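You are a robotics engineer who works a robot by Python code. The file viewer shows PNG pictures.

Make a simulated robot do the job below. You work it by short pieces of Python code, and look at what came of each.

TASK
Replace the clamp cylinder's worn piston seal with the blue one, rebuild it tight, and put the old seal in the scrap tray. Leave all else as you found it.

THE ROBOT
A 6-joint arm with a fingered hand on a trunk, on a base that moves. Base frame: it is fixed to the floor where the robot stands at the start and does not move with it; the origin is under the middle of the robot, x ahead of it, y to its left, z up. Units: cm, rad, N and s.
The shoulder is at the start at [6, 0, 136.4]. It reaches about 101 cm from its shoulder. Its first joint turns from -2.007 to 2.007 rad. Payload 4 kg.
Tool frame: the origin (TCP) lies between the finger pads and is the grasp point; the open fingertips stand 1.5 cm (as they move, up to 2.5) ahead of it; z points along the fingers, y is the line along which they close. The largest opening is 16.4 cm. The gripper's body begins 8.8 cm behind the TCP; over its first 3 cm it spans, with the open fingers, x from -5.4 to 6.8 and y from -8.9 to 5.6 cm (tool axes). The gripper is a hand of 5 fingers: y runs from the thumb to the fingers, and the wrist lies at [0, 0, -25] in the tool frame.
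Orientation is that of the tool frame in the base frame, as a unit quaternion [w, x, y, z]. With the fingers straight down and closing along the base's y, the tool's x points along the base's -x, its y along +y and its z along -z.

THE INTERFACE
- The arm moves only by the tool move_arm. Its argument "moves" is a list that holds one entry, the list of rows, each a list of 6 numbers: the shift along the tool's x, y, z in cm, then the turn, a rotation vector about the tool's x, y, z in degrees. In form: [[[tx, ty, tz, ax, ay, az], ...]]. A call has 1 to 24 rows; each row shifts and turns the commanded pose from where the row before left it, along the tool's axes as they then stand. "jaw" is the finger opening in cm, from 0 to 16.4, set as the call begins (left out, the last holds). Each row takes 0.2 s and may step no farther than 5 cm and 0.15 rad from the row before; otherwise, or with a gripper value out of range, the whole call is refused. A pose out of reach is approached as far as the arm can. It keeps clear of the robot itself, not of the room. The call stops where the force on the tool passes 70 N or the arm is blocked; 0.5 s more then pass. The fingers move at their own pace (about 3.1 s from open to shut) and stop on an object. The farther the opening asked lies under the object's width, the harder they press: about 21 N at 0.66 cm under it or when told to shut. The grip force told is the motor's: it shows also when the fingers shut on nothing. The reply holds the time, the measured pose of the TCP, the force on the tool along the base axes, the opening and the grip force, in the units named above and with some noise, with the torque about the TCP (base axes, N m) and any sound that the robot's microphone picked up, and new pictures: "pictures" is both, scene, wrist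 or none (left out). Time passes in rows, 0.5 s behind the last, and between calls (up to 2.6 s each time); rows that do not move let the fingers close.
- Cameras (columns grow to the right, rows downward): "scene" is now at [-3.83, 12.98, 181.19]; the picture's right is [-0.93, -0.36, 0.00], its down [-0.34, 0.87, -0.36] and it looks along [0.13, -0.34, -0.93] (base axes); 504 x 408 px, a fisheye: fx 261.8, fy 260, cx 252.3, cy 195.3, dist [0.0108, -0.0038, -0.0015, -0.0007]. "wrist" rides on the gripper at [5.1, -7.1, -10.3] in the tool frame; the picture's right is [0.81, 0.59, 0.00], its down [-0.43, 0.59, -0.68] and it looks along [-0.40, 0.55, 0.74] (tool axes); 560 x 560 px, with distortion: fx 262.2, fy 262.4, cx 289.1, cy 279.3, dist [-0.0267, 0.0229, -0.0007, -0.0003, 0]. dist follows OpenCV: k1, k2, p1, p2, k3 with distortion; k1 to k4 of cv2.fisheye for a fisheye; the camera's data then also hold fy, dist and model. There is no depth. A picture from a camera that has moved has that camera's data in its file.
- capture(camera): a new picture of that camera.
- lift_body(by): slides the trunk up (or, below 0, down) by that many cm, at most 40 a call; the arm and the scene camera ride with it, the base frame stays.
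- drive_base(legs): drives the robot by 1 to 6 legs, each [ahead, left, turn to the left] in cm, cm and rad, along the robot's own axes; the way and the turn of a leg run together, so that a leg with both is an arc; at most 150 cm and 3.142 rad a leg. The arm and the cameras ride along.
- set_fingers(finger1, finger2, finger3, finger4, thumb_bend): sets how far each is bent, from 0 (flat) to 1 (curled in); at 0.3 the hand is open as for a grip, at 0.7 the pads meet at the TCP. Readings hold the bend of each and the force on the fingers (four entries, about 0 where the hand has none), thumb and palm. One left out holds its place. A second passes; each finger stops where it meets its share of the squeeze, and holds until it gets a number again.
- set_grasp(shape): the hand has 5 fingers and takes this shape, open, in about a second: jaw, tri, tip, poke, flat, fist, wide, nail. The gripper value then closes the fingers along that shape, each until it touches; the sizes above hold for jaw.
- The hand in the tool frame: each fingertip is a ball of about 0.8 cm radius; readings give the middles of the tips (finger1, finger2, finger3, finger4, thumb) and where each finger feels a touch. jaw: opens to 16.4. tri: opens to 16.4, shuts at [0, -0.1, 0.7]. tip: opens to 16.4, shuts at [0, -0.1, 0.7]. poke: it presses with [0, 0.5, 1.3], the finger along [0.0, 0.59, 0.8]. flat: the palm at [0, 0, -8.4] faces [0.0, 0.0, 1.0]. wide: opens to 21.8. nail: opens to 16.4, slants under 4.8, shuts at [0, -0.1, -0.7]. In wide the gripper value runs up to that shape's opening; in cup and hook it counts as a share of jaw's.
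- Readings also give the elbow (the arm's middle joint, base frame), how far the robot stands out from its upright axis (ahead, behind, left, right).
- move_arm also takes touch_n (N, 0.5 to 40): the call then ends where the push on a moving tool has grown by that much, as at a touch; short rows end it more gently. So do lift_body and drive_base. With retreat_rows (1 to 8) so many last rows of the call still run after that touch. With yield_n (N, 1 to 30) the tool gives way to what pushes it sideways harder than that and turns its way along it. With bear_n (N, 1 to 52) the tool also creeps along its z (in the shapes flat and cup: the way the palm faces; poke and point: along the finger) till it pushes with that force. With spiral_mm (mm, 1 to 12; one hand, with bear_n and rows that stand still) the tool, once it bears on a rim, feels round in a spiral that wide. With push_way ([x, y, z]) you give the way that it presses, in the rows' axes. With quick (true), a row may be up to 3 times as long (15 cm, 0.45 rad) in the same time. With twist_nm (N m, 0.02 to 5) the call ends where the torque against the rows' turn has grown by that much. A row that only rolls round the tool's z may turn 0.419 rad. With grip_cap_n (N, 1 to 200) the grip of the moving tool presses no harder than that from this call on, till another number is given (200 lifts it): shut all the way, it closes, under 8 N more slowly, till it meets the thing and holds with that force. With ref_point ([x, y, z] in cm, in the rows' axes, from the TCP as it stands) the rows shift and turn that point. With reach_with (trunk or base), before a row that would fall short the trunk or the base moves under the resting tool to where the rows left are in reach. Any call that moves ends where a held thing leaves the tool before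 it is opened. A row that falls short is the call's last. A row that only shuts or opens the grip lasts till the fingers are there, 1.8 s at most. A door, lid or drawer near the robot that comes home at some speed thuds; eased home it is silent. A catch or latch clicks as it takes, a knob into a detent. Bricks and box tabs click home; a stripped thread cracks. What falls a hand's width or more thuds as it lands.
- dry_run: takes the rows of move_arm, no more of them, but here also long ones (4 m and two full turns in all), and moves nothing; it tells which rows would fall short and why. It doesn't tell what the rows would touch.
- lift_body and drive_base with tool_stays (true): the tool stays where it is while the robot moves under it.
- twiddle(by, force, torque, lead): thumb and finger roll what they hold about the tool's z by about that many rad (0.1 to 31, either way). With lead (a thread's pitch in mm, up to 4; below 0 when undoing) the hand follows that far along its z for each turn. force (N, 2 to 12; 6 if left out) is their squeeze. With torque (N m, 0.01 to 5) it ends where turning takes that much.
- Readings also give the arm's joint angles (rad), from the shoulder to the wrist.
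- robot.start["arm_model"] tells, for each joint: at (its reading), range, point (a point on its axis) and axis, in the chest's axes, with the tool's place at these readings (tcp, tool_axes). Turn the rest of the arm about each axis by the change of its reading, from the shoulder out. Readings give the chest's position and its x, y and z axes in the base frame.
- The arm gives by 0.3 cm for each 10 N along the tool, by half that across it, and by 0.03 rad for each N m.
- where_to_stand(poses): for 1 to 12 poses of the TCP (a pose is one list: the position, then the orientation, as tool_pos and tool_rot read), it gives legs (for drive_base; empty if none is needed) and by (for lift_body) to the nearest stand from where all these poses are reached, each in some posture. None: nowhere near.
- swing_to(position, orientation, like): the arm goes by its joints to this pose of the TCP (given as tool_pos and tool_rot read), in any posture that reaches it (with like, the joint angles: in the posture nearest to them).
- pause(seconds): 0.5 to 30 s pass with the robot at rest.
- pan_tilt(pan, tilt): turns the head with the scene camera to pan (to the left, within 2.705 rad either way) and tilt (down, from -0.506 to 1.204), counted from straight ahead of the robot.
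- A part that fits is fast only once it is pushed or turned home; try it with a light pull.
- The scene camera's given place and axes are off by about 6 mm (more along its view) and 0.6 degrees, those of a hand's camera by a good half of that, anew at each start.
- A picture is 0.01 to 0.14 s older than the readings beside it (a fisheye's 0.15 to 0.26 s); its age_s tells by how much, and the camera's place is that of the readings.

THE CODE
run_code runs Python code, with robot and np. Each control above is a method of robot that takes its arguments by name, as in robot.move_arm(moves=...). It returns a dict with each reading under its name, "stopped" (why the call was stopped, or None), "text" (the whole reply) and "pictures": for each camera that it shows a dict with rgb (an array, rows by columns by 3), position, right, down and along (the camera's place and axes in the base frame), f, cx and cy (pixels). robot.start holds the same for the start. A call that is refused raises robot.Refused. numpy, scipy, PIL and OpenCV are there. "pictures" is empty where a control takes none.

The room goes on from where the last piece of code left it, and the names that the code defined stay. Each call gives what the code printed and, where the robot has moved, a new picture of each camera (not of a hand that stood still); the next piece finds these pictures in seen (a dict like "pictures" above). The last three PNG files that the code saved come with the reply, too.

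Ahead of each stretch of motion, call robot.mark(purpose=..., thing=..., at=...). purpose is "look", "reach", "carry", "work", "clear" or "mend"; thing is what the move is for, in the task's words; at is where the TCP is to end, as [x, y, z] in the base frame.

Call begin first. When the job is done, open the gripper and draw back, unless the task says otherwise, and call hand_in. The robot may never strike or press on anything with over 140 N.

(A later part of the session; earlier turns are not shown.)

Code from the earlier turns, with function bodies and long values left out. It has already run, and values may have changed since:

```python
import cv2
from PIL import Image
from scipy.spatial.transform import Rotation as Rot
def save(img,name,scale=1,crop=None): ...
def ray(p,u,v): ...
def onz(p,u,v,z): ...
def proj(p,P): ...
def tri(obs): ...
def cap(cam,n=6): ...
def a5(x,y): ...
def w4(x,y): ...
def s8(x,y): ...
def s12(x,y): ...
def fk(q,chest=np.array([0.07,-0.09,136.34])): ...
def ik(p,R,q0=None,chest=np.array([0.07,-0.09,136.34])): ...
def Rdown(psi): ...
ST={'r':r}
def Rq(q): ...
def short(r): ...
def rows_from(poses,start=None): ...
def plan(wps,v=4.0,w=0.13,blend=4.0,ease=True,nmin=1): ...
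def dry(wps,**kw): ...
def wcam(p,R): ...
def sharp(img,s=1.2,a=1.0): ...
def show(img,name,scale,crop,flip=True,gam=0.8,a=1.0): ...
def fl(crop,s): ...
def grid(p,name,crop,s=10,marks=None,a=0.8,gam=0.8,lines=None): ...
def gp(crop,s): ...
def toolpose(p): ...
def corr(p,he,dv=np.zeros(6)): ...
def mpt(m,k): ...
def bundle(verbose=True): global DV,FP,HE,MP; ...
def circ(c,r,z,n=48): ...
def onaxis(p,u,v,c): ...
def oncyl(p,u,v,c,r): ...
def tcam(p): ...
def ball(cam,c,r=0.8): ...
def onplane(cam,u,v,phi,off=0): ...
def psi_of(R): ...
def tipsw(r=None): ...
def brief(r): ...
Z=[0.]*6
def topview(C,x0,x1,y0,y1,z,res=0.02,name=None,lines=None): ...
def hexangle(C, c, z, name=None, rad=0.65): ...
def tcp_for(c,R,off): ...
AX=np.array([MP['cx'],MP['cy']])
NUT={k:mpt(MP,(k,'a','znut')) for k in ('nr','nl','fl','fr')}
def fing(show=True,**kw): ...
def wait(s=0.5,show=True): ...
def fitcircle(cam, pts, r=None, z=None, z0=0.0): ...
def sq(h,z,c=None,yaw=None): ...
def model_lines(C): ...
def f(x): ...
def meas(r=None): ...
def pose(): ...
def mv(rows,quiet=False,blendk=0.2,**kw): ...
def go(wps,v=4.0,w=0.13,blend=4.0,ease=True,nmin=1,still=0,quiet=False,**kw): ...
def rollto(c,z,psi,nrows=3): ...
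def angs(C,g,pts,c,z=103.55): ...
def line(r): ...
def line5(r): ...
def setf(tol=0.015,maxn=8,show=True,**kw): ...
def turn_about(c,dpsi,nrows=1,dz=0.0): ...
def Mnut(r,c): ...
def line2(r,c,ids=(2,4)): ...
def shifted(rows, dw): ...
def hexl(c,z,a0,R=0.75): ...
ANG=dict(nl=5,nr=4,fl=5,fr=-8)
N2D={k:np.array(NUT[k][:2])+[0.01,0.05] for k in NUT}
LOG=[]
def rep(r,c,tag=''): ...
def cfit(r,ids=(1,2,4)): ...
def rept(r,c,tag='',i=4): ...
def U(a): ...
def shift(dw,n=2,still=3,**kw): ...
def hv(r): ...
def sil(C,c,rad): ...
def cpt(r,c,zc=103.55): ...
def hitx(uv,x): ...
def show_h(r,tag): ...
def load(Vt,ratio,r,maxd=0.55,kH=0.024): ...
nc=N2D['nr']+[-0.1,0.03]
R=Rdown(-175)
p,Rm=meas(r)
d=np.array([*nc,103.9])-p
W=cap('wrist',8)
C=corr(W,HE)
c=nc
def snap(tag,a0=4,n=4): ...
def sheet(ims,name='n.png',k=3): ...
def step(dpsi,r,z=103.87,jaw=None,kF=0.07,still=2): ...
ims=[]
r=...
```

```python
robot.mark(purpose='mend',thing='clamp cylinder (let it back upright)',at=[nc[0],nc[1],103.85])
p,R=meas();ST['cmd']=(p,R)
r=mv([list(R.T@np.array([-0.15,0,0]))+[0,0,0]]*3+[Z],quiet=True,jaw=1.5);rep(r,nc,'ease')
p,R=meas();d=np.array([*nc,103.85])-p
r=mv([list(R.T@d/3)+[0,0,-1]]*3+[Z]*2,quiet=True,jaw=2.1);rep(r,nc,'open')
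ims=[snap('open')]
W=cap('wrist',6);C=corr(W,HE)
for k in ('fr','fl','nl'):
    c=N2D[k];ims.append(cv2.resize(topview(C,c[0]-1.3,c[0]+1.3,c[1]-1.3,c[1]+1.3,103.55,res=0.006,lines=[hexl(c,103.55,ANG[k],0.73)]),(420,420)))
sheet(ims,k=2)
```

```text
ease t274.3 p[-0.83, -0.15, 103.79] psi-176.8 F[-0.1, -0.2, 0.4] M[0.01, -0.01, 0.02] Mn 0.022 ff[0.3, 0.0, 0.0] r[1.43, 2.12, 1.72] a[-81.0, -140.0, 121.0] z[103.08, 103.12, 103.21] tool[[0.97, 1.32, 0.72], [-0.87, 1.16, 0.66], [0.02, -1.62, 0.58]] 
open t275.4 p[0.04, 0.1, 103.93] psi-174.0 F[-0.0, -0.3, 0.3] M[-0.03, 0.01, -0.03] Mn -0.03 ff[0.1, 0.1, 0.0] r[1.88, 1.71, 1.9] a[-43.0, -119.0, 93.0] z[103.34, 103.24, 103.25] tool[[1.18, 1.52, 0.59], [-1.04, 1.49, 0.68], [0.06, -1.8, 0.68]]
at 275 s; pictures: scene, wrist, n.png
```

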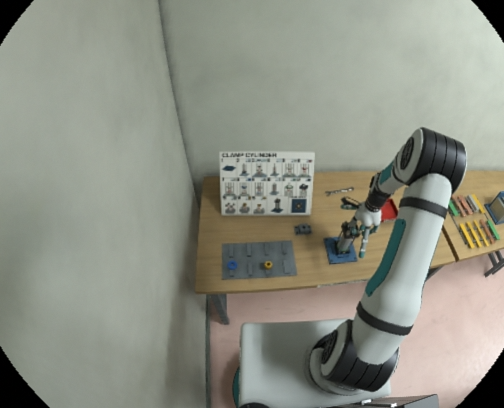

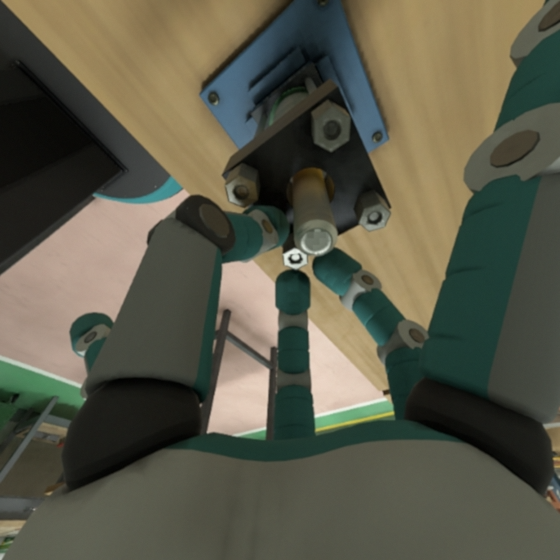

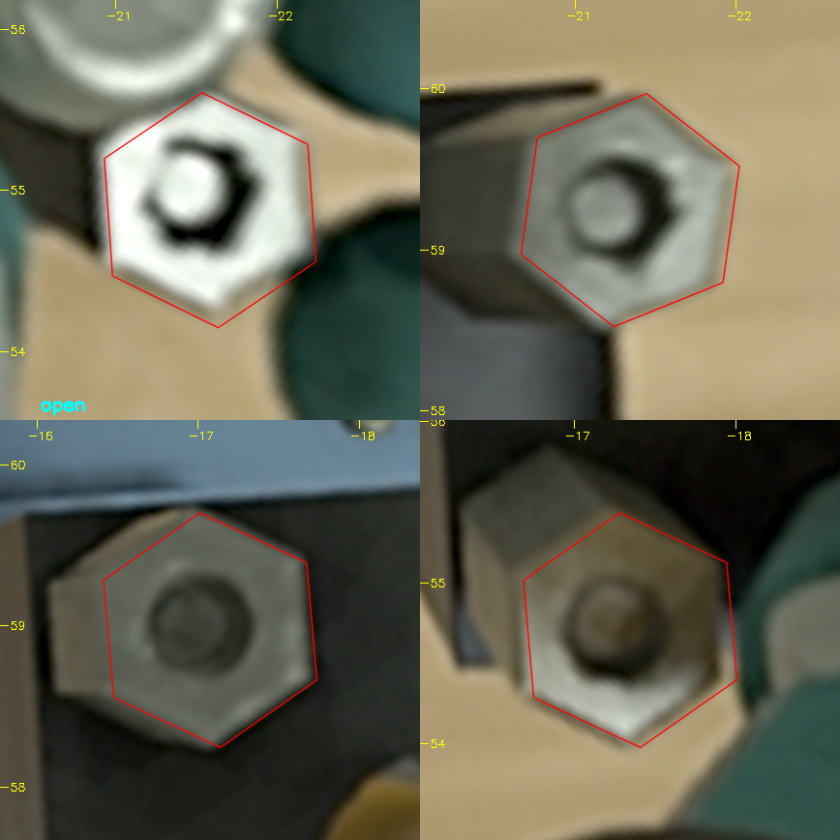

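```python
keys=set()
for tag,r in LOG: keys|=set(r.keys())
print(sorted(keys))
std=('time_s','tool_pos','tool_rot','force','mean force','moment','grip_width','grasp_force','shape','bend','finger forces','fingertips','touch','joint angles','elbow','joints allow','trunk travel','robot x','stands out','chest','head pan','stops so far')
for tag,r in LOG:
    ex=[l for l in r['text'].splitlines() if not l.startswith(std)]
    if ex: print(r['time_s'],ex)
print(robot.start.keys());print(robot.start['text'])
print([m for m in dir(robot) if not m.startswith('_')])
```

```text
['bend', 'chest axes', 'chest position', 'elbow', 'finger forces', 'fingertips', 'force', 'grasp_force', 'grip_width', 'head pan, tilt', 'joint angles', "joints allow a turn about the tool's z of", 'mean force', 'moment', 'pictures', 'robot x, y, heading', 'shape', 'stands out', 'stopped', 'stopped in row 4', 'stops so far', 'text', 'time_s', 'tool_pos', 'tool_rot', 'touch', 'trunk travel left (down, up)']
207.4 ['stopped in row 4: the held thing left the tool; the commanded pose is now the measured one']
dict_keys(['stopped', 'text', 'time_s', 'tool_pos', 'tool_rot', 'force', 'moment', 'grip_width', 'grasp_force', 'shape', 'bend', 'finger forces', 'fingertips', 'joint angles', 'elbow', 'trunk travel left (down, up)', 'robot x, y, heading', 'stands out', 'chest position', 'chest axes', 'head pan, tilt', 'pictures', 'arm_model'])
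time_s: 0.0
tool_pos: [25.35, -40.59, 105.81]
tool_rot: [0.0, 0.0, 1.0, 0.0]
force: [-0.5, 0.4, -0.2]
moment: [-0.01, -0.03, 0.03]
grip_width: 16.4
grasp_force: 0.0
shape: jaw
bend: [0.3, 0.3, 0.3, 0.3, 0.3]
finger forces: [0.1, 0.1, 0.1, 0.0, 0.1, 0.0]
fingertips: [[8.51, -2.77, 0.71], [5.3, 7.3, 0.71], [-5.27, 7.33, 0.72], [-8.54, -2.77, 0.72], [-0.02, -9.05, 0.68]]
joint angles: [1.127, 0.552, 0.0, 2.082, 0.0, 0.506, -2.698]
elbow: [15.28, -19.78, 164.52]
trunk travel left (down, up): [-89.2, 9.8]
robot x, y, heading: [0.49, -0.26, -0.003]
stands out: [35.0, 30.8, 30.8, 50.5]
chest position: [0.07, -0.09, 136.34]
chest axes: [[1.0, 0.0, -0.0004], [0.0, 1.0, 0.0008], [0.0004, -0.0008, 1.0]]
head pan, tilt: [-1.201, 1.201]
['Refused', 'start']
at 275 s; pictures: none, as the robot has not moved
```

```python
nc=N2D['nr']+[-0.06,0.06]
p,R=meas();d=np.array([*nc,103.8])-p
robot.mark(purpose='reach',thing='near-right nut',at=[nc[0],nc[1],103.8])
r=mv([list(R.T@d)+[0,0,-4]]+[Z]*3,quiet=True,jaw=0.75);rep(r,nc,'grip')
robot.mark(purpose='work',thing='near-right nut (pull)',at=[nc[0],nc[1],104.4])
ims=[]
for i in range(3):
    p,R=meas();F=np.array(r.get('mean force',r['force']))
    r=mv([list(R.T@np.array([*np.clip(F[:2]*0.05,-0.1,0.1),0.15]))+[0,0,0]]+[Z]*2,quiet=True);rad,zz,F=rep(r,nc,'pull');ims.append(snap(f'z {r["tool_pos"][2]} Fz {F[2]:.1f}'))
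    if F[2]<-5.5 or np.hypot(*F[:2])>3: break
sheet(ims)
```

```text
grip t276.8 p[-0.08, -0.02, 103.77] psi-170.0 F[0.1, 0.8, 0.2] M[0.0, -0.03, -0.02] Mn -0.021 ff[7.7, 7.6, 13.8] r[1.26, 1.29, 1.15] a[-48.0, -123.0, 105.0] z[103.26, 103.24, 103.29] tool[[0.76, 1.06, 0.51], [-0.8, 0.94, 0.53], [-0.01, -1.15, 0.48]] 
pull t277.6 p[-0.08, -0.02, 103.81] psi-170.0 F[-0.0, 0.7, -2.4] M[0.01, 0.02, -0.01] Mn -0.011 ff[8.0, 8.3, 13.6] r[1.26, 1.22, 1.15] a[-48.0, -122.0, 105.0] z[103.3, 103.22, 103.33] tool[[0.76, 1.06, 0.51], [-0.74, 0.9, 0.59], [-0.01, -1.15, 0.48]] 
pull t278.3 p[-0.06, -0.06, 103.7] psi-170.0 F[0.8, 0.5, -5.7] M[0.0, 0.0, 0.0] Mn 0.0 ff[8.2, 7.8, 13.0] r[1.31, 1.24, 1.14] a[-48.0, -116.0, 105.0] z[103.19, 103.08, 103.03] tool[[0.76, 1.06, 0.51], [-0.66, 0.95, 0.62], [-0.04, -1.18, 0.67]]
at 278 s; pictures: scene, wrist, n.png
```

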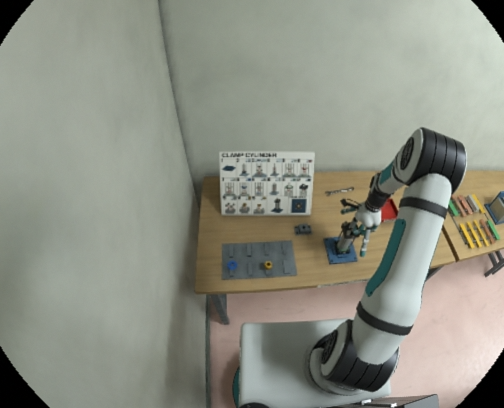

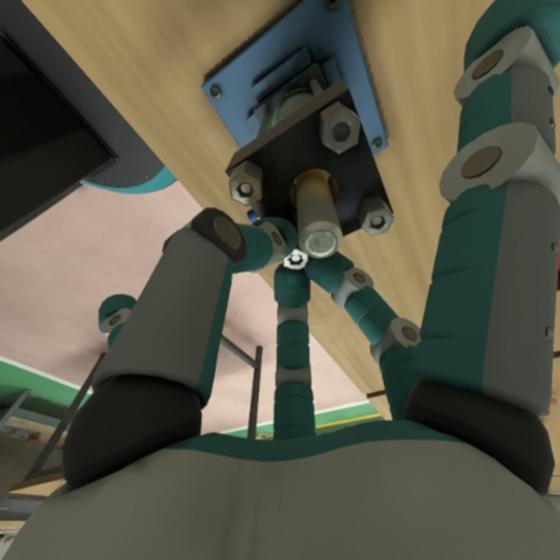

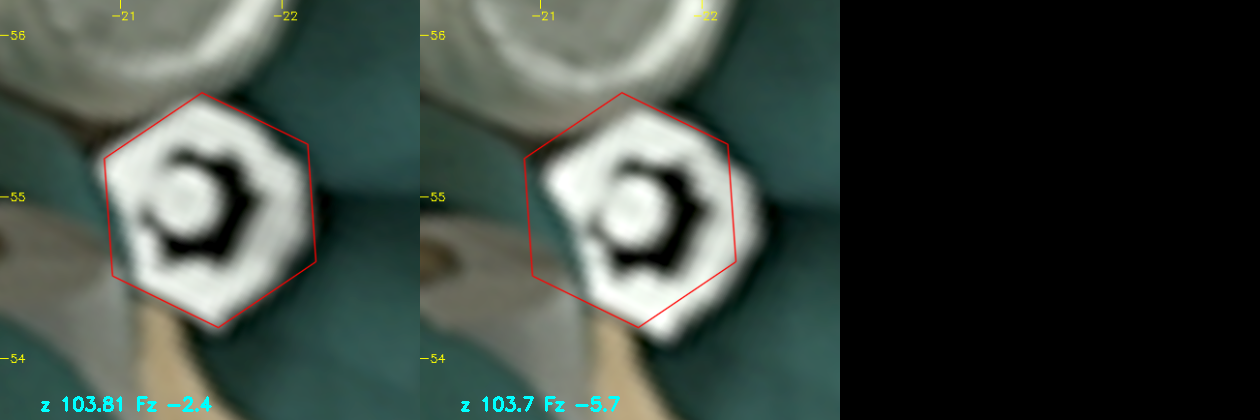

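```python
ims=[]
def step2(dpsi,dz,kF=0.05,still=2,**kw):
    r=ST['r'];p,R=meas(r);F=np.array(r.get('mean force',r['force']))
    d=np.array([*np.clip(F[:2]*kF,-0.15,0.15),dz]);n=max(1,int(np.ceil(abs(dpsi)/8.4)))
    r=mv([list(R.T@d/n)+[0,0,-dpsi/n]]*n+[Z]*still,quiet=True,**kw);rad,zz,F=rep(r,nc,'st')
    ims.append(snap(f'psi {psi_of(meas(r)[1]):.0f} Fz {F[2]:.1f} M {Mnut(r,nc)}'));return r,F
for dpsi,dz in ((8,0),(8,0),(0,0.13),(0,0.13)):
    r,F=step2(dpsi,dz)
    if F[2]<-9.5 or np.hypot(*F[:2])>3.5 or r['stopped']: break
sheet(ims,k=2)
```

```text
st t279.0 p[0.13, 0.0, 103.88] psi-161.9 F[1.0, 0.7, -6.1] M[0.01, -0.01, -0.06] Mn -0.059 ff[7.0, 8.7, 12.3] r[1.4, 1.23, 1.14] a[-36.0, -104.0, 104.0] z[103.47, 103.3, 103.21] tool[[0.71, 1.09, 0.41], [-0.78, 1.0, 0.58], [-0.04, -1.18, 0.67]] 
st t279.7 p[0.17, -0.04, 103.89] psi-154.0 F[0.2, 0.0, -4.1] M[-0.06, 0.0, -0.05] Mn -0.05 ff[7.6, 8.9, 12.0] r[1.56, 1.28, 1.07] a[-34.0, -94.0, 111.0] z[103.42, 103.31, 103.22] tool[[0.65, 1.24, 0.47], [-0.78, 1.0, 0.58], [-0.04, -1.18, 0.67]] 
st t280.4 p[0.07, 0.05, 103.91] psi-154.0 F[0.8, 0.5, -5.0] M[-0.01, 0.01, -0.01] Mn -0.01 ff[7.7, 8.2, 12.1] r[1.43, 1.2, 1.2] a[-33.0, -99.0, 114.0] z[103.44, 103.33, 103.24] tool[[0.65, 1.24, 0.47], [-0.78, 1.0, 0.58], [-0.04, -1.18, 0.67]] 
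st t281.2 p[0.05, -0.01, 104.11] psi-154.0 F[0.8, 0.5, -8.6] M[0.01, 0.02, -0.02] Mn -0.02 ff[6.9, 8.6, 12.5] r[1.34, 1.18, 1.15] a[-22.0, -91.0, 116.0] z[103.57, 103.53, 103.44] tool[[0.86, 0.96, 0.54], [-0.57, 1.02, 0.58], [-0.04, -1.18, 0.67]]
at 281 s; pictures: scene, wrist, n.png
```

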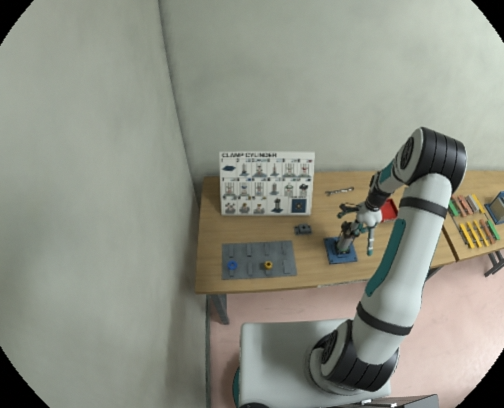

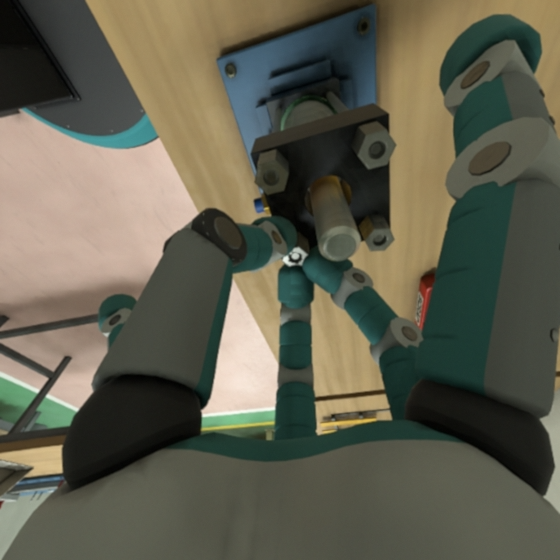

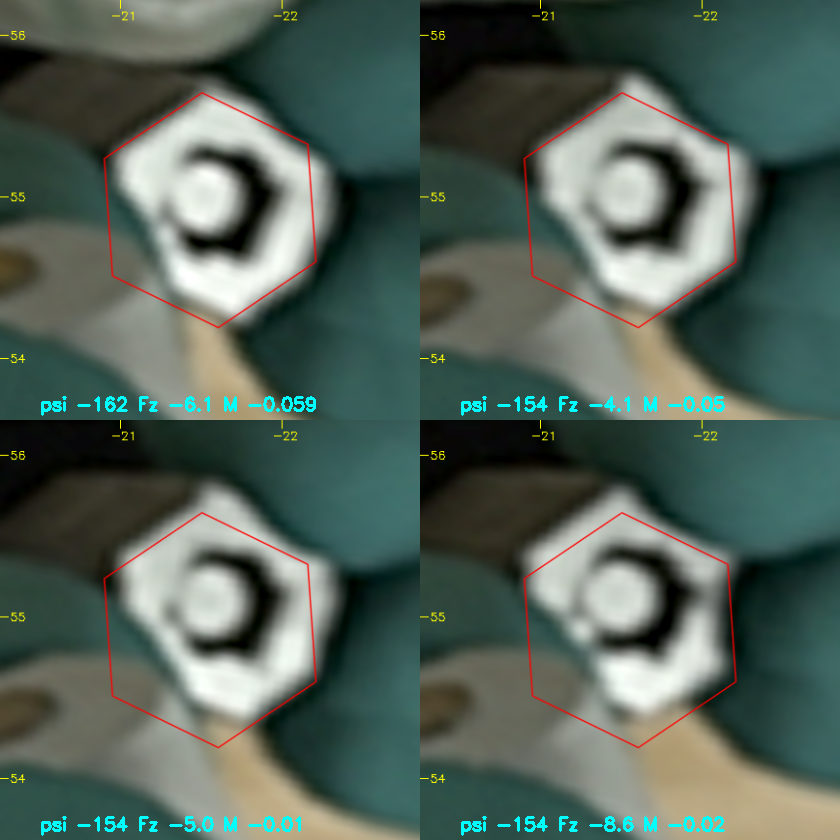

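```python
robot.mark(purpose='clear',thing='near-right nut',at=[nc[0],nc[1],108.3])
r=mv([[0,0,0.2,0,0,0],Z],quiet=True,jaw=2.2);rep(r,nc,'open')
ST['cmd']=meas(r);p,R=pose()
r=go([(np.array([*nc,108.3]),R)],v=2.2,quiet=True)
r=robot.set_grasp(shape='poke');ST['r']=r
nc=N2D['nr'].copy()
R2=Rdown(-41.4)@Rot.from_euler('y',4,degrees=True).as_matrix()
tgt=np.array([*(nc+[0.42,-0.80]),104.85])-R2@np.array([0,0.15,0.6])
robot.mark(purpose='reach',thing='near-right nut',at=list(tgt))
r=mv(rollto(tgt[:2],107.2,-50,6),quiet=True)
r=go([(tgt,R2)],v=1.2,still=2,quiet=True);rept(r,nc,'hover')
W=cap('wrist',8);C=corr(W,HE)
ims=[]
for k,a0 in (('nr',4),('fr',-8)):
    c=N2D[k];ims.append(cv2.resize(topview(C,c[0]-1.5,c[0]+1.5,c[1]-1.5,c[1]+1.5,103.55,res=0.006,lines=[hexl(c,103.55,a0,0.73),circ(c,0.3,103.55)]),(500,500)))
sheet(ims,k=2)
```

```text
open t282.1 p[0.06, -0.04, 104.19] psi-154.0 F[0.0, -0.6, -0.3] M[-0.01, -0.03, -0.01] Mn -0.01 ff[0.1, 0.4, 0.0] r[1.59, 1.6, 1.38] a[-30.0, -91.0, 116.0] z[103.69, 103.63, 103.6] tool[[0.84, 1.26, 0.5], [-0.77, 1.36, 0.56], [-0.03, -1.44, 0.59]] 
Traceback (most recent call last):
  File "code111", line 10, in <module>
    r=mv(rollto(tgt[:2],107.2,-50,6),quiet=True)
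  File "code41", line 7, in mv
    r=robot.move_arm(moves=[[list(map(float,x)) for x in rows]],**kw);ST['r']=r
Refused: row 1 steps farther than a row can; nothing moved
at 285 s; pictures: scene, wrist
```

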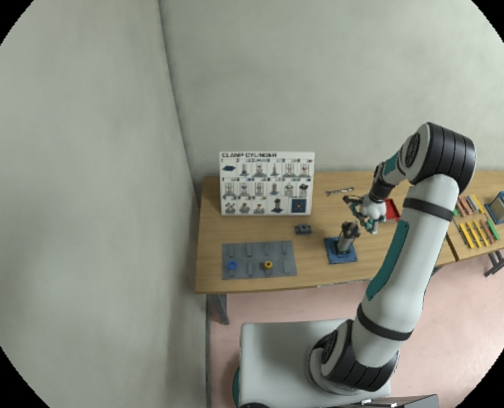

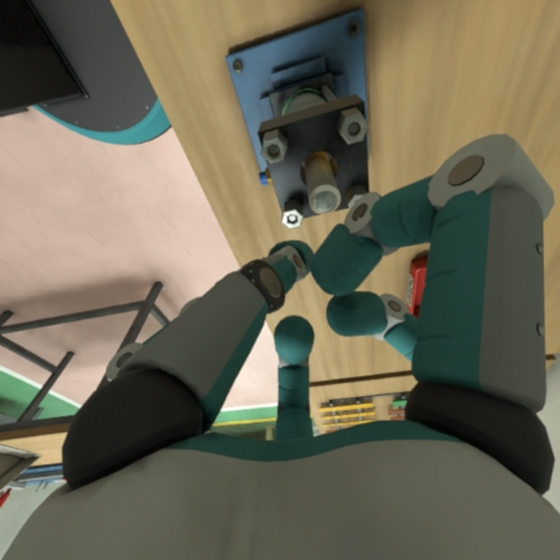

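```python
W=cap('wrist',12);Cref=corr(W,HE)
ims=[]
for k,a0 in (('nr',4),('fr',-8),('fl',4),('nl',4)):
    c=N2D[k];ims.append(cv2.resize(topview(Cref,c[0]-1.3,c[0]+1.3,c[1]-1.3,c[1]+1.3,103.55,res=0.006,lines=[hexl(c,103.55,a0,0.73)]),(420,420)))
p,R=pose()
r=go([(np.array([*tgt[:2],107.0]),Rdown(-62)),(tgt,R2)],v=1.2,w=0.145,blend=1.0,still=2,quiet=True);rept(r,nc,'hover')
W=cap('wrist',8);C=corr(W,HE)
for k,a0 in (('nr',4),('fr',-8)):
    c=N2D[k];ims.append(cv2.resize(topview(C,c[0]-1.3,c[0]+1.3,c[1]-1.3,c[1]+1.3,103.55,res=0.006,lines=[hexl(c,103.55,a0,0.73),circ(c,0.3,103.55)]),(420,420)))
sheet(ims,k=3)
```

```text
hover t288.4 p[0.36, -0.99, 105.45] psi-41.4 F[0.0, -0.3, 0.4] M[-0.01, 0.04, -0.01] Mn -0.011 ff[0.1, 0.1, 0.0, 0.1, 0.0, 0.0] tip[0.31, -1.0, 104.85] tool[-0.01, -0.04, 0.6]
at 288 s; pictures: scene, wrist, n.png
```

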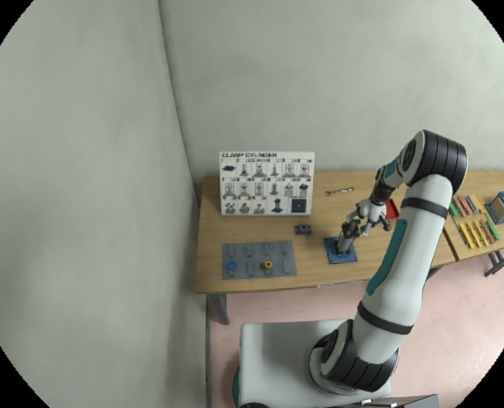

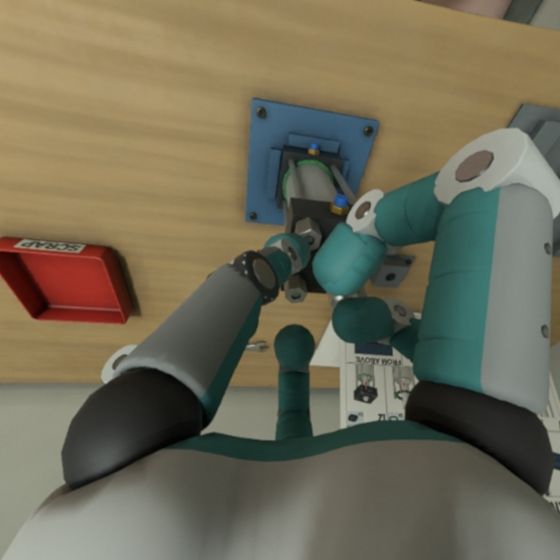

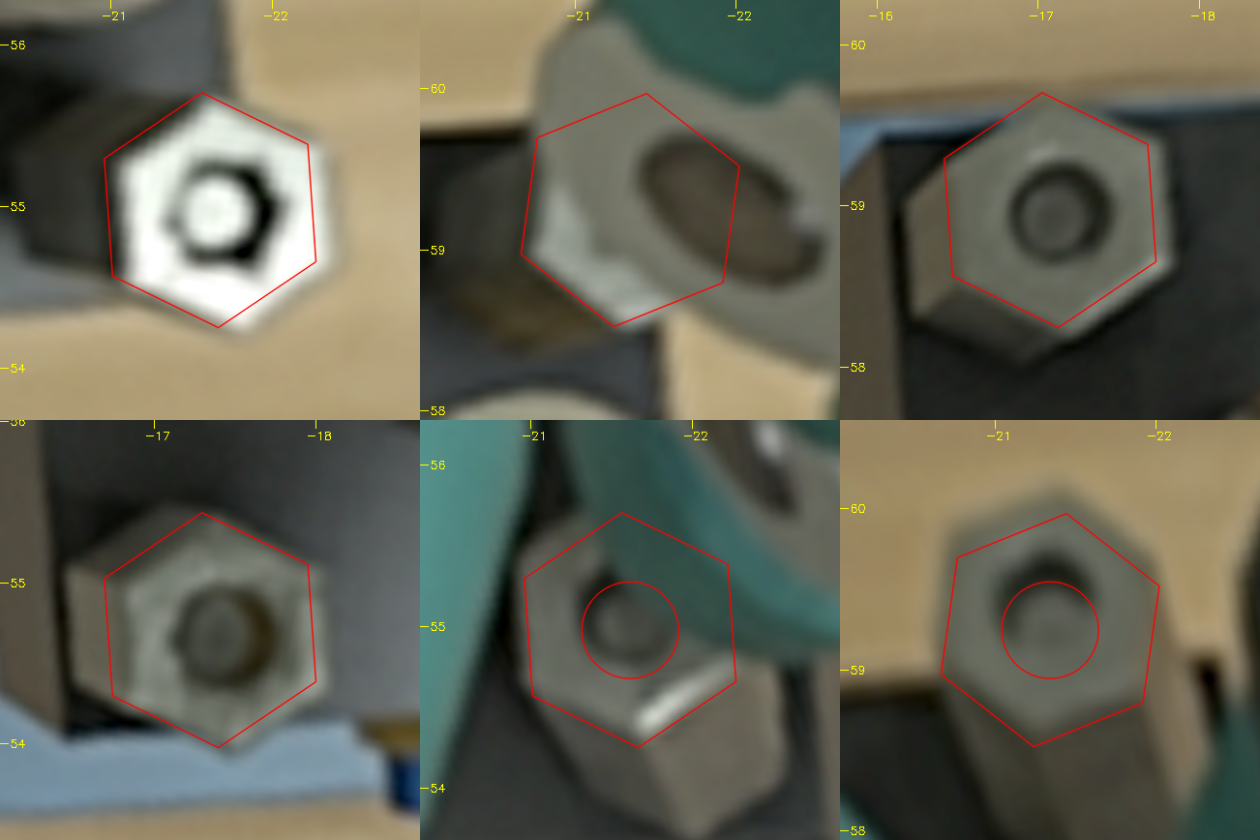

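```python
nc=N2D['nr']+[0.06,0.02]
robot.mark(purpose='work',thing='near-right nut (loosen)',at=[nc[0]+0.6,nc[1]-0.75,105.0])
r=ST['r'];p,R=meas();tw=p+R@np.array(r['fingertips'][4])
d=np.array([*(nc+[0.40,-0.84]-tw[:2]),104.35-tw[2]-0.25]);print(d)
ims=[];CS=[]
def sn(r):
    h=hv(r);ims.append(snap(f't{r["time_s"]} H {h[0]:.0f} V {h[2]:.0f} M {Mnut(r,nc)}'))
r=shift(d,n=3);tw,h=show_h(r,'dn');sn(r)
for Vt,ra in ((20,0.3),(28,0.38),(30,0.42),(32,0.42)):
    if tw[2]<104.1 or r['stopped']: break
    r,tw,h=load(Vt,ra,r,kH=0.034);sn(r)
sheet(ims,k=3)
```

```text
[ 0.15191839  0.17654152 -0.75085004]
dn t289.6 p[0.6, -0.86, 105.1] psi-41.4 F[-2.0, -1.4, 8.3] M[-0.02, 0.02, -0.03] Mn -0.056 ff[0.1, 0.0, 0.0, 0.0, 8.2, 0.0] tip[0.62, -0.82, 104.54] tool[-0.03, 0.04, 0.56] touch5[0.47, -0.56, 103.62] 
   H,side,V [ 2.4 -0.6  8.3] ratio 0.29 contact [ 0.65 -0.75] lever 0.98
ld t290.7 p[0.62, -0.83, 105.11] psi-41.3 F[-3.2, -3.1, 16.9] M[0.03, 0.05, 0.0] Mn -0.046 ff[0.1, 0.0, 0.0, 0.0, 16.6, 0.0] tip[0.64, -0.79, 104.55] tool[-0.03, 0.04, 0.56] touch5[0.44, -0.53, 103.6] 
   H,side,V [ 4.5 -0.3 16.9] ratio 0.26 contact [ 0.64 -0.32] lever 0.69
ld t291.8 p[0.73, -0.63, 104.98] psi-41.4 F[-5.6, -4.6, 25.3] M[-0.01, 0.11, 0.03] Mn -0.039 ff[0.0, 0.1, 0.1, 0.0, 25.2, 0.1] tip[0.72, -0.58, 104.4] tool[0.0, 0.03, 0.58] touch5[0.57, -0.42, 103.45] 
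   H,side,V [ 7.1 -1.2 25.3] ratio 0.28 contact [ 0.6  -0.38] lever 0.7
ld t293.3 p[0.73, -0.62, 105.09] psi-41.3 F[-5.6, -5.9, 28.8] M[-0.08, 0.14, 0.03] Mn -0.048 ff[0.0, 0.0, 0.0, 0.0, 27.5, 0.0] tip[0.65, -0.65, 104.49] tool[0.0, -0.08, 0.6] touch5[0.42, -0.48, 103.64] 
   H,side,V [ 8.2 -0.3 28.8] ratio 0.28 contact [ 0.55 -0.49] lever 0.74
ld t294.8 p[0.83, -0.53, 104.97] psi-41.4 F[-5.7, -6.1, 28.4] M[0.03, 0.12, 0.02] Mn -0.06 ff[0.1, 0.0, 0.1, 0.0, 28.9, 0.2] tip[1.02, -0.35, 104.4] tool[-0.06, 0.26, 0.57] touch5[0.61, -0.2, 103.48] 
   H,side,V [ 8.3 -0.2 28.4] ratio 0.29 contact [ 0.66 -0.14] lever 0.59
at 295 s; pictures: scene, wrist, n.png
```

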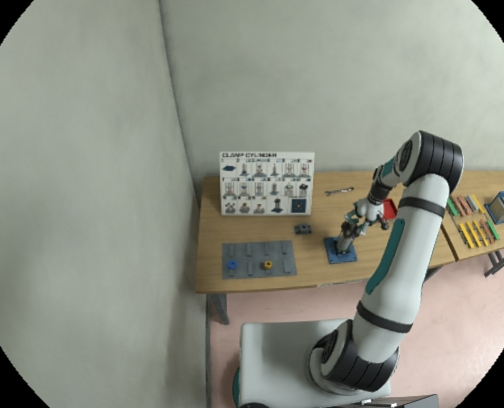

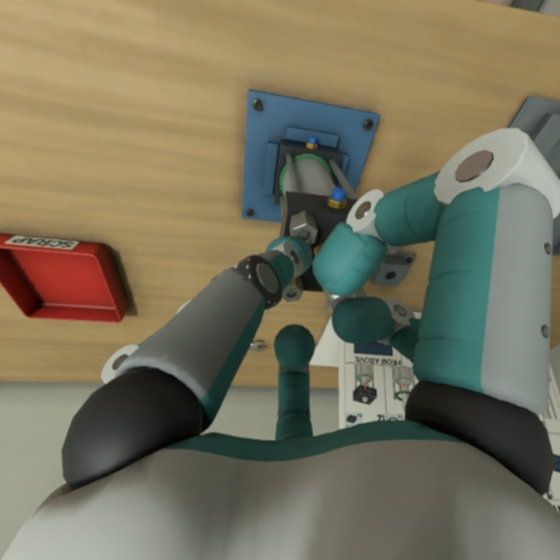

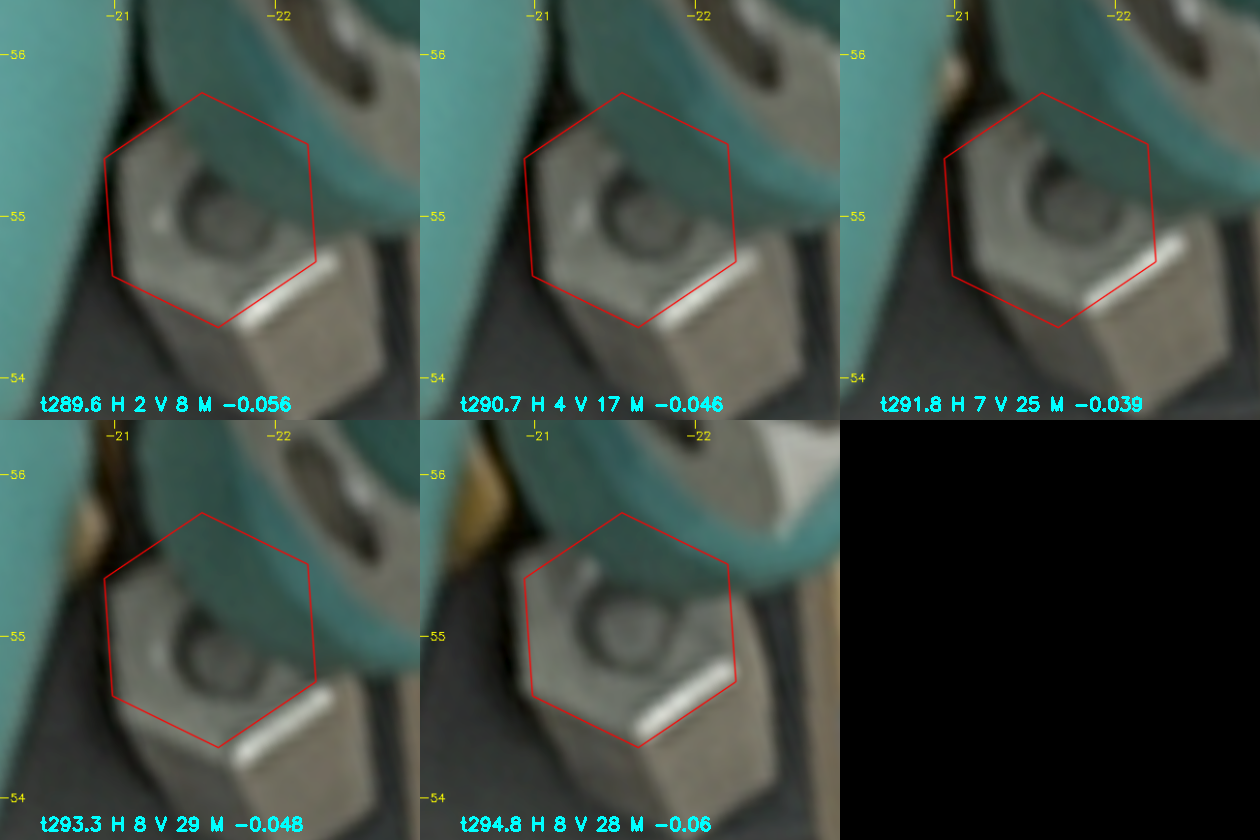

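```python
def tilt(R,ax,deg): return R@Rot.from_euler(ax,deg,degrees=True).as_matrix()
nc=N2D['nr']+[0.03,0.0]
psi=-61;RB=tilt(Rdown(psi),'x',-5)
print('tool y in base',RB[:,1],'z',RB[:,2])
Sx=nc+0.9*U(274)+0.1*U(4)
Oxy=Sx-0.32*U(180+psi)+0.07*U(psi+90)
tgt=np.array([*Oxy,104.9])-RB@np.array([0,0.1,0.6]);print(Oxy-nc,tgt)
robot.mark(purpose='reach',thing='near-right nut (thumb) and rod (finger 2)',at=list(tgt))
r=shift([-0.1,-0.1,1.0],n=2,still=0);ST['cmd']=meas(r)
r=go([(tgt+[0,0,3.2],RB)],v=1.5,quiet=True)
r=setf(finger2=0.44,tol=0.03,maxn=3);print(r['fingertips'],r['bend'],r['shape'])
p,R=meas();print(np.round(p+np.array(r['fingertips'])@R.T-[*AX[:2],0],2))
W=cap('wrist',8);C=corr(W,HE)
grid(C,'w.png',(180,100,480,400),s=3,lines=[proj(C,hexl(N2D[k],103.55,ANG[k] if k=='fr' else 4,0.73)) for k in NUT]+[proj(C,circ(AX,0.8,106.3))])
```

```text
tool y in base [0.87129152 0.48296477 0.08715574] z [ 0.07622813  0.04225394 -0.9961947 ]
[ 0.37889969 -1.13677363] [ 55.25636558 -22.82150772 105.48900124]
3 t300.7 p[54.99, -22.86, 108.25] psi-61 F[0.08, -0.12, -0.22] Mz-0.01 gf0.0 ff[0.0, 0.1, 0.0, 0.0, 0.1] bend[0.75, 0.49, 0.75, 0.76, 0.85] tips[[2.64, -0.78, -3.24], [3.09, 4.36, 0.23], [-1.64, 2.24, -3.23], [-2.5, -0.76, -3.24], [-0.08, 0.0, 0.56]] 
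[[2.64, -0.78, -3.24], [3.09, 4.36, 0.23], [-1.64, 2.24, -3.23], [-2.5, -0.76, -3.24], [-0.08, 0.0, 0.56]] [0.75, 0.49, 0.75, 0.76, 0.85] fingers
[[ -4.17  -1.68 111.42]
 [  0.34   1.35 108.4 ]
 [  0.54  -3.96 111.65]
 [ -1.66  -6.16 111.41]
 [ -1.9   -3.51 107.69]]
at 301 s; pictures: scene, wrist, w.png
```

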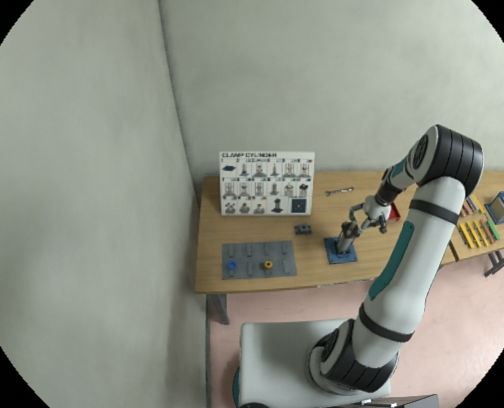

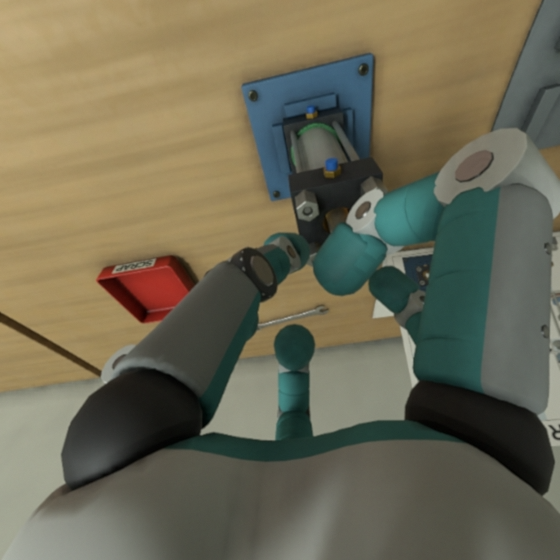

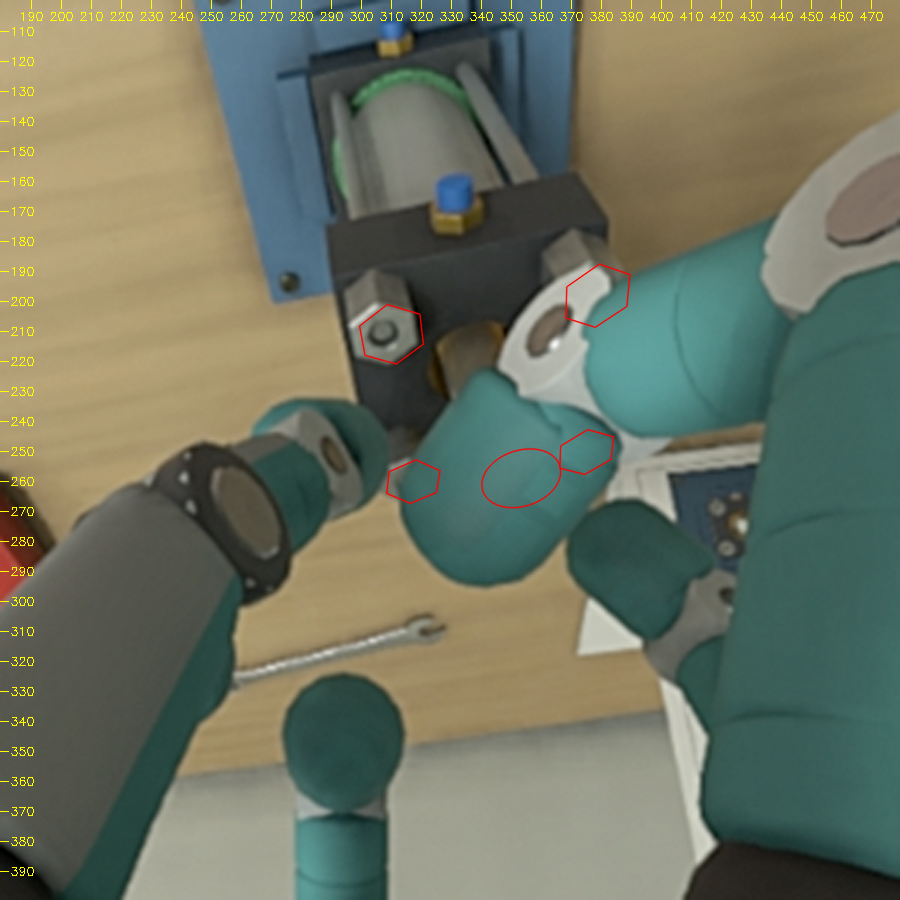

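```python
r=fing(False,finger2=0.42);print(r['fingertips'][1],r['bend'])
ST['cmd']=meas(r)
r=go([(tgt+[0,0,2.2],RB),(tgt,RB)],v=1.2,blend=0.5,still=2,quiet=True,touch_n=4);rept(r,nc,'hover')
p,R=meas();print(np.round(p+np.array(r['fingertips'])@R.T-[*AX[:2],0],2))
W=cap('wrist',8);C=corr(W,HE)
ims=[]
for k,a0 in (('nr',4),('fr',-8)):
    c=N2D[k];ims.append(cv2.resize(topview(C,c[0]-1.3,c[0]+1.3,c[1]-1.3,c[1]+1.3,103.55,res=0.006,lines=[hexl(c,103.55,a0,0.73),circ(c,0.3,103.55)]),(420,420)))
sheet(ims,k=2)
```

```text
[3.74, 5.2, 0.59] [0.75, 0.42, 0.75, 0.76, 0.85]
hover t303.3 p[0.41, -1.17, 105.56] psi-60.9 F[-0.3, 0.0, 0.7] M[0.01, 0.0, -0.01] Mn -0.014 ff[0.0, 0.0, 0.0, 0.0, 0.1, 0.0] tip[0.49, -1.21, 105.0] tool[-0.08, 0.0, 0.56] 
[[ -3.77  -1.6  108.72]
 [  1.26   2.52 105.47]
 [  0.94  -3.88 108.98]
 [ -1.25  -6.08 108.72]
 [ -1.47  -3.43 105.  ]]
at 303 s; pictures: scene, wrist, n.png
```

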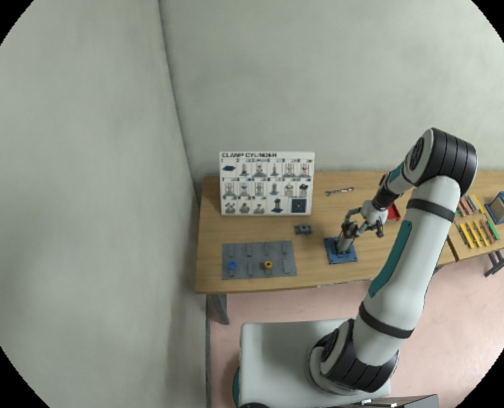

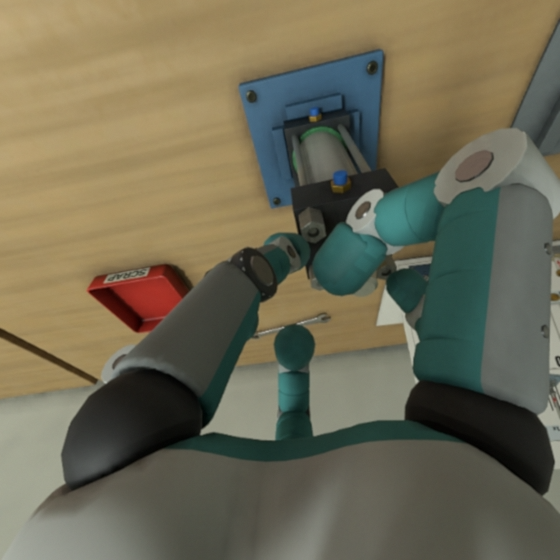

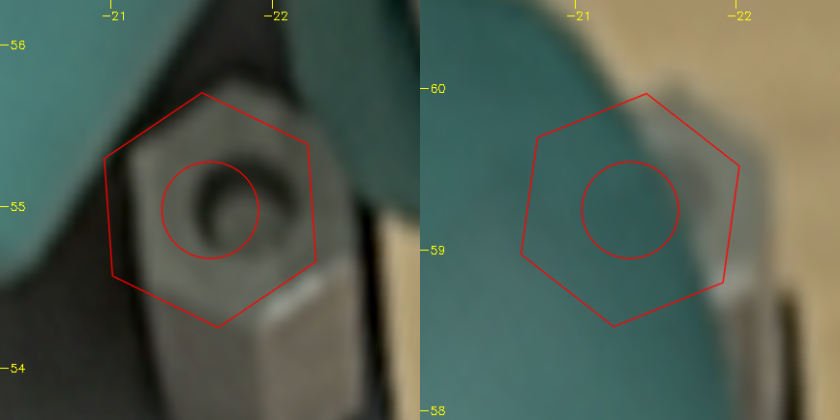

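```python
pc,Rc=toolpose(W);print(np.round(pc,2),meas()[0])
nc=N2D['nr']+[0.04,-0.19]
tw=pc+Rc@np.array([0,0.0,0.6]);print('thumb rel nut',np.round(tw-[*nc,0],2))
Oxy=nc+0.88*U(274)+0.08*U(4)-0.32*U(180+psi)+0.07*U(psi+90)
d=np.array([*(Oxy-tw[:2]),104.28-tw[2]-0.15]);print(d)
robot.mark(purpose='work',thing='near-right nut (loosen)',at=[*Oxy,104.9])
r=shift([d[0],d[1],-0.3],n=1,still=0)
r=shift([0,0,d[2]+0.3],n=3);tw,h=show_h(r,'dn');ims=[];sn(r)
r,tw,h=load(18,0.3,r,kH=0.025);sn(r)
sheet(ims,k=2)
```

```text
[ 55.23 -23.06 105.57] [ 55.42 -22.78 105.56]
thumb rel nut [  0.25  -1.23 104.98]
[ 0.10337925  0.11103695 -0.84680539]
dn t305.2 p[0.5, -1.04, 104.64] psi-60.9 F[0.1, -0.1, -0.1] M[-0.01, 0.0, 0.03] Mn 0.03 ff[0.0, 0.0, 0.0, 0.0, 0.3, 0.1] tip[0.58, -1.08, 104.08] tool[-0.08, 0.0, 0.56] touch5[0.44, -0.46, 103.45] 
   H,side,V [ 0.   0.1 -0.1] ratio 0.21 contact None lever None
ld t306.3 p[0.46, -0.87, 104.46] psi-60.7 F[-1.9, -2.5, 8.3] M[0.46, -0.21, 0.16] Mn 0.132 ff[0.0, 7.3, 0.0, 0.0, 2.2, 0.0] tip[0.55, -0.91, 103.9] tool[-0.08, 0.0, 0.56] touch2[3.5, 5.5, 103.45] touch5[0.27, -0.27, 103.48] 
   H,side,V [3.1 0.3 8.3] ratio 0.38 contact [3.14 4.93] lever -0.9
at 306 s; pictures: scene, wrist, n.png
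```

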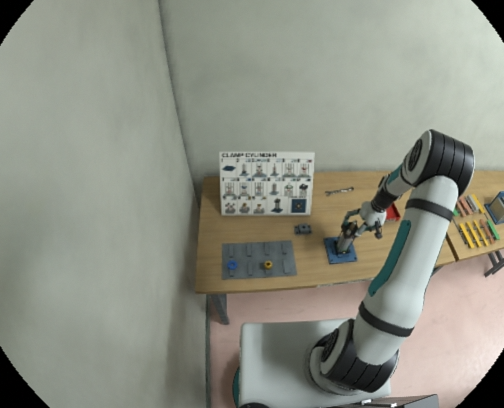

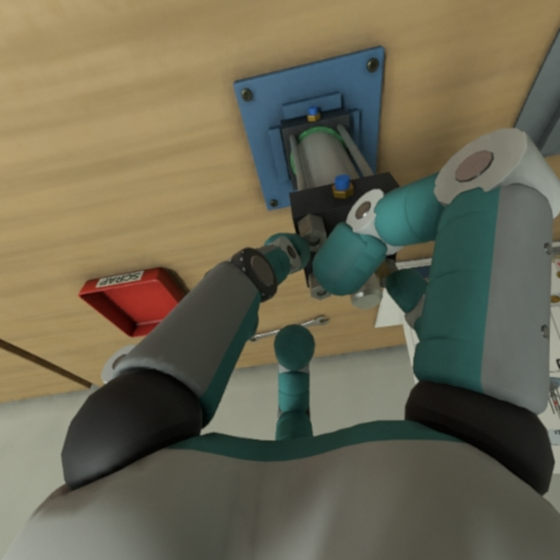

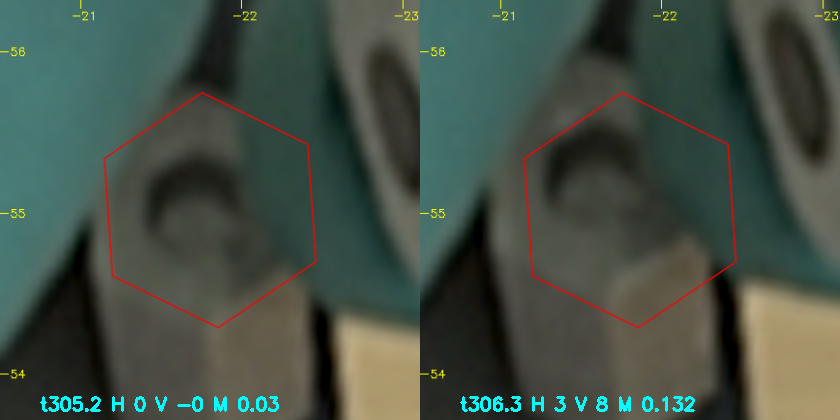

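```python
ps=[robot.capture(camera='wrist')['pictures']['wrist'] for i in range(10)]
print(np.round([toolpose(q)[0] for q in ps],2));print('reply',meas()[0],'seen',np.round(toolpose(seen['wrist'])[0],2))
print({k:v for k,v in ps[0].items() if k!='rgb'})
print([ (r['time_s'],r['chest position']) for t,r in LOG[-25:]])
```

```text
[[ 55.61 -22.76 104.62]
 [ 55.61 -22.76 104.62]
 [ 55.61 -22.76 104.62]
 [ 55.61 -22.76 104.62]
 [ 55.61 -22.76 104.62]
 [ 55.61 -22.76 104.62]
 [ 55.61 -22.76 104.62]
 [ 55.61 -22.76 104.62]
 [ 55.61 -22.76 104.62]
 [ 55.61 -22.76 104.62]]
reply [ 55.48 -22.67 104.46] seen [ 55.61 -22.76 104.62]
{'position': array([ 46.03, -22.28, 114.17]), 'right': array([0.113 , 0.9915, 0.0646]), 'down': array([ 0.669 , -0.1239,  0.7328]), 'along': array([ 0.7346, -0.0396, -0.6773]), 'f': 262.2, 'cx': 289.1, 'cy': 279.3, 'fy': 262.4, 'dist': array([-0.0267,  0.0229, -0.0007, -0.0003,  0.    ]), 'model': 'radial', 'age_s': 0.046}
[(267.6, [0.27, 0.0, 136.36]), (268.7, [0.26, 0.02, 136.36]), (269.8, [0.21, -0.01, 136.37]), (270.7, [0.2, 0.02, 136.37]), (272.0, [0.19, 0.04, 136.37]), (273.3, [0.2, 0.01, 136.37]), (274.3, [0.22, 0.03, 136.37]), (275.4, [0.23, 0.02, 136.37]), (276.8, [0.25, 0.04, 136.37]), (277.6, [0.31, -0.05, 136.37]), (278.3, [0.36, -0.07, 136.36]), (279.0, [0.35, -0.06, 136.37]), (279.7, [0.32, -0.07, 136.37]), (280.4, [0.35, -0.07, 136.37]), (281.2, [0.36, -0.06, 136.37]), (282.1, [0.26, -0.05, 136.38]), (288.4, [0.26, -0.11, 136.3]), (289.6, [0.17, -0.02, 136.35]), (290.7, [-0.12, 0.02, 136.42]), (291.8, [-0.05, 0.0, 136.49]), (293.3, [-0.07, -0.02, 136.48]), (294.8, [-0.06, 0.01, 136.49]), (303.3, [0.2, 0.04, 136.36]), (305.2, [0.19, 0.04, 136.36]), (306.3, [0.03, -0.02, 136.42])]
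at 306 s; pictures: none, as the robot has not moved
```

```python
r=shift([0,0,0.55],n=2,still=0)
r=shift([-0.2,0.04,0.15],n=1,still=1);tw,h=show_h(r,'hover')
def look(tag='',a0=4,size=560):
    W=cap('wrist',6);C=corr(W,HE);pc,Rc=toolpose(W);t=pc+np.array(ST['r']['fingertips'])@Rc.T
    c=nc;im=topview(C,c[0]-1.4,c[0]+1.4,c[1]-1.4,c[1]+1.4,103.55,res=0.005,lines=[hexl(c,103.55,a0,0.73),circ(c,0.3,103.55)])
    cv2.putText(im,tag,(40,550),0,0.6,(0,255,255),2);print('   picture frame: thumb',np.round(t[4]-[*nc,0],2),'f2-rod',np.round(t[1]-[*AX[:2],0],2));return im
sheet([look()],k=1)
```

```text
hover t307.9 p[0.29, -0.91, 104.78] psi-60.9 F[0.8, -2.2, 0.5] M[-0.01, -0.04, -0.01] Mn -0.009 ff[0.0, 0.0, 0.0, 0.1, 1.9, 0.0] tip[0.37, -0.95, 104.22] tool[-0.08, 0.0, 0.56] touch5[0.12, -0.4, 103.33] 
   H,side,V [1.1 2.1 0.5] ratio 2.24 contact None lever None
   picture frame: thumb [  0.46  -0.93 104.26] f2-rod [  1.29   2.66 104.56]
at 308 s; pictures: scene, wrist, n.png
```

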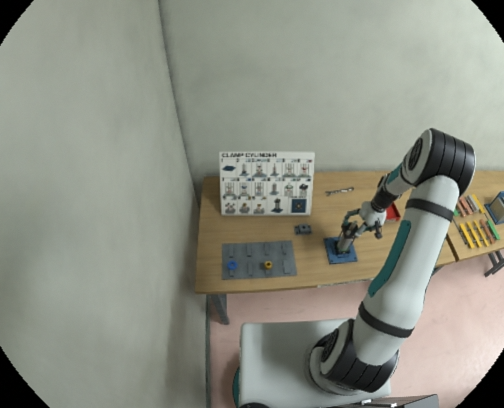

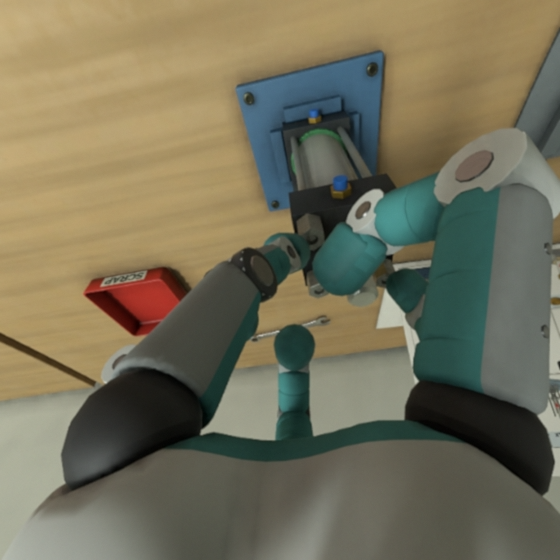

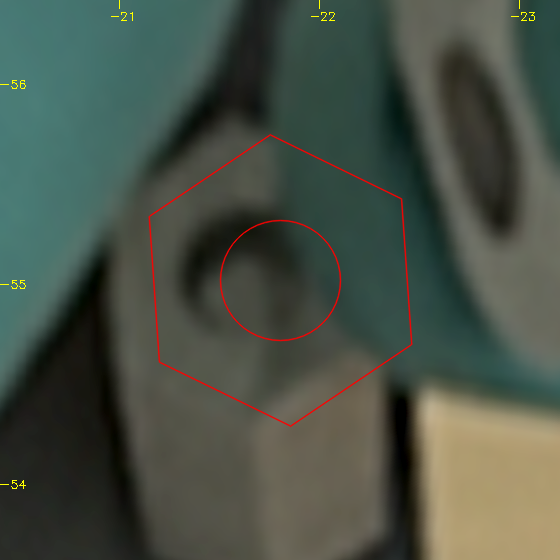

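```python
r=shift([0,-0.05,0.4],n=1,still=0)
r=shift([-0.2,0.03,0.0],n=1,still=1);tw,h=show_h(r,'hover')
sheet([look()],k=1)
```

```text
hover t309.1 p[0.09, -0.88, 105.24] psi-60.9 F[0.0, -0.9, -0.2] M[-0.01, 0.02, 0.01] Mn 0.009 ff[0.0, 0.0, 0.0, 0.1, 0.1, 0.0] tip[0.15, -0.85, 104.49] tool[-0.01, 0.0, 0.75] 
   H,side,V [ 0.7  0.6 -0.2] ratio 6.75 contact None lever None
   picture frame: thumb [ 9.0000e-02 -7.7000e-01  1.0432e+02] f2-rod [  0.94   2.75 104.83]
at 309 s; pictures: scene, wrist, n.png
```

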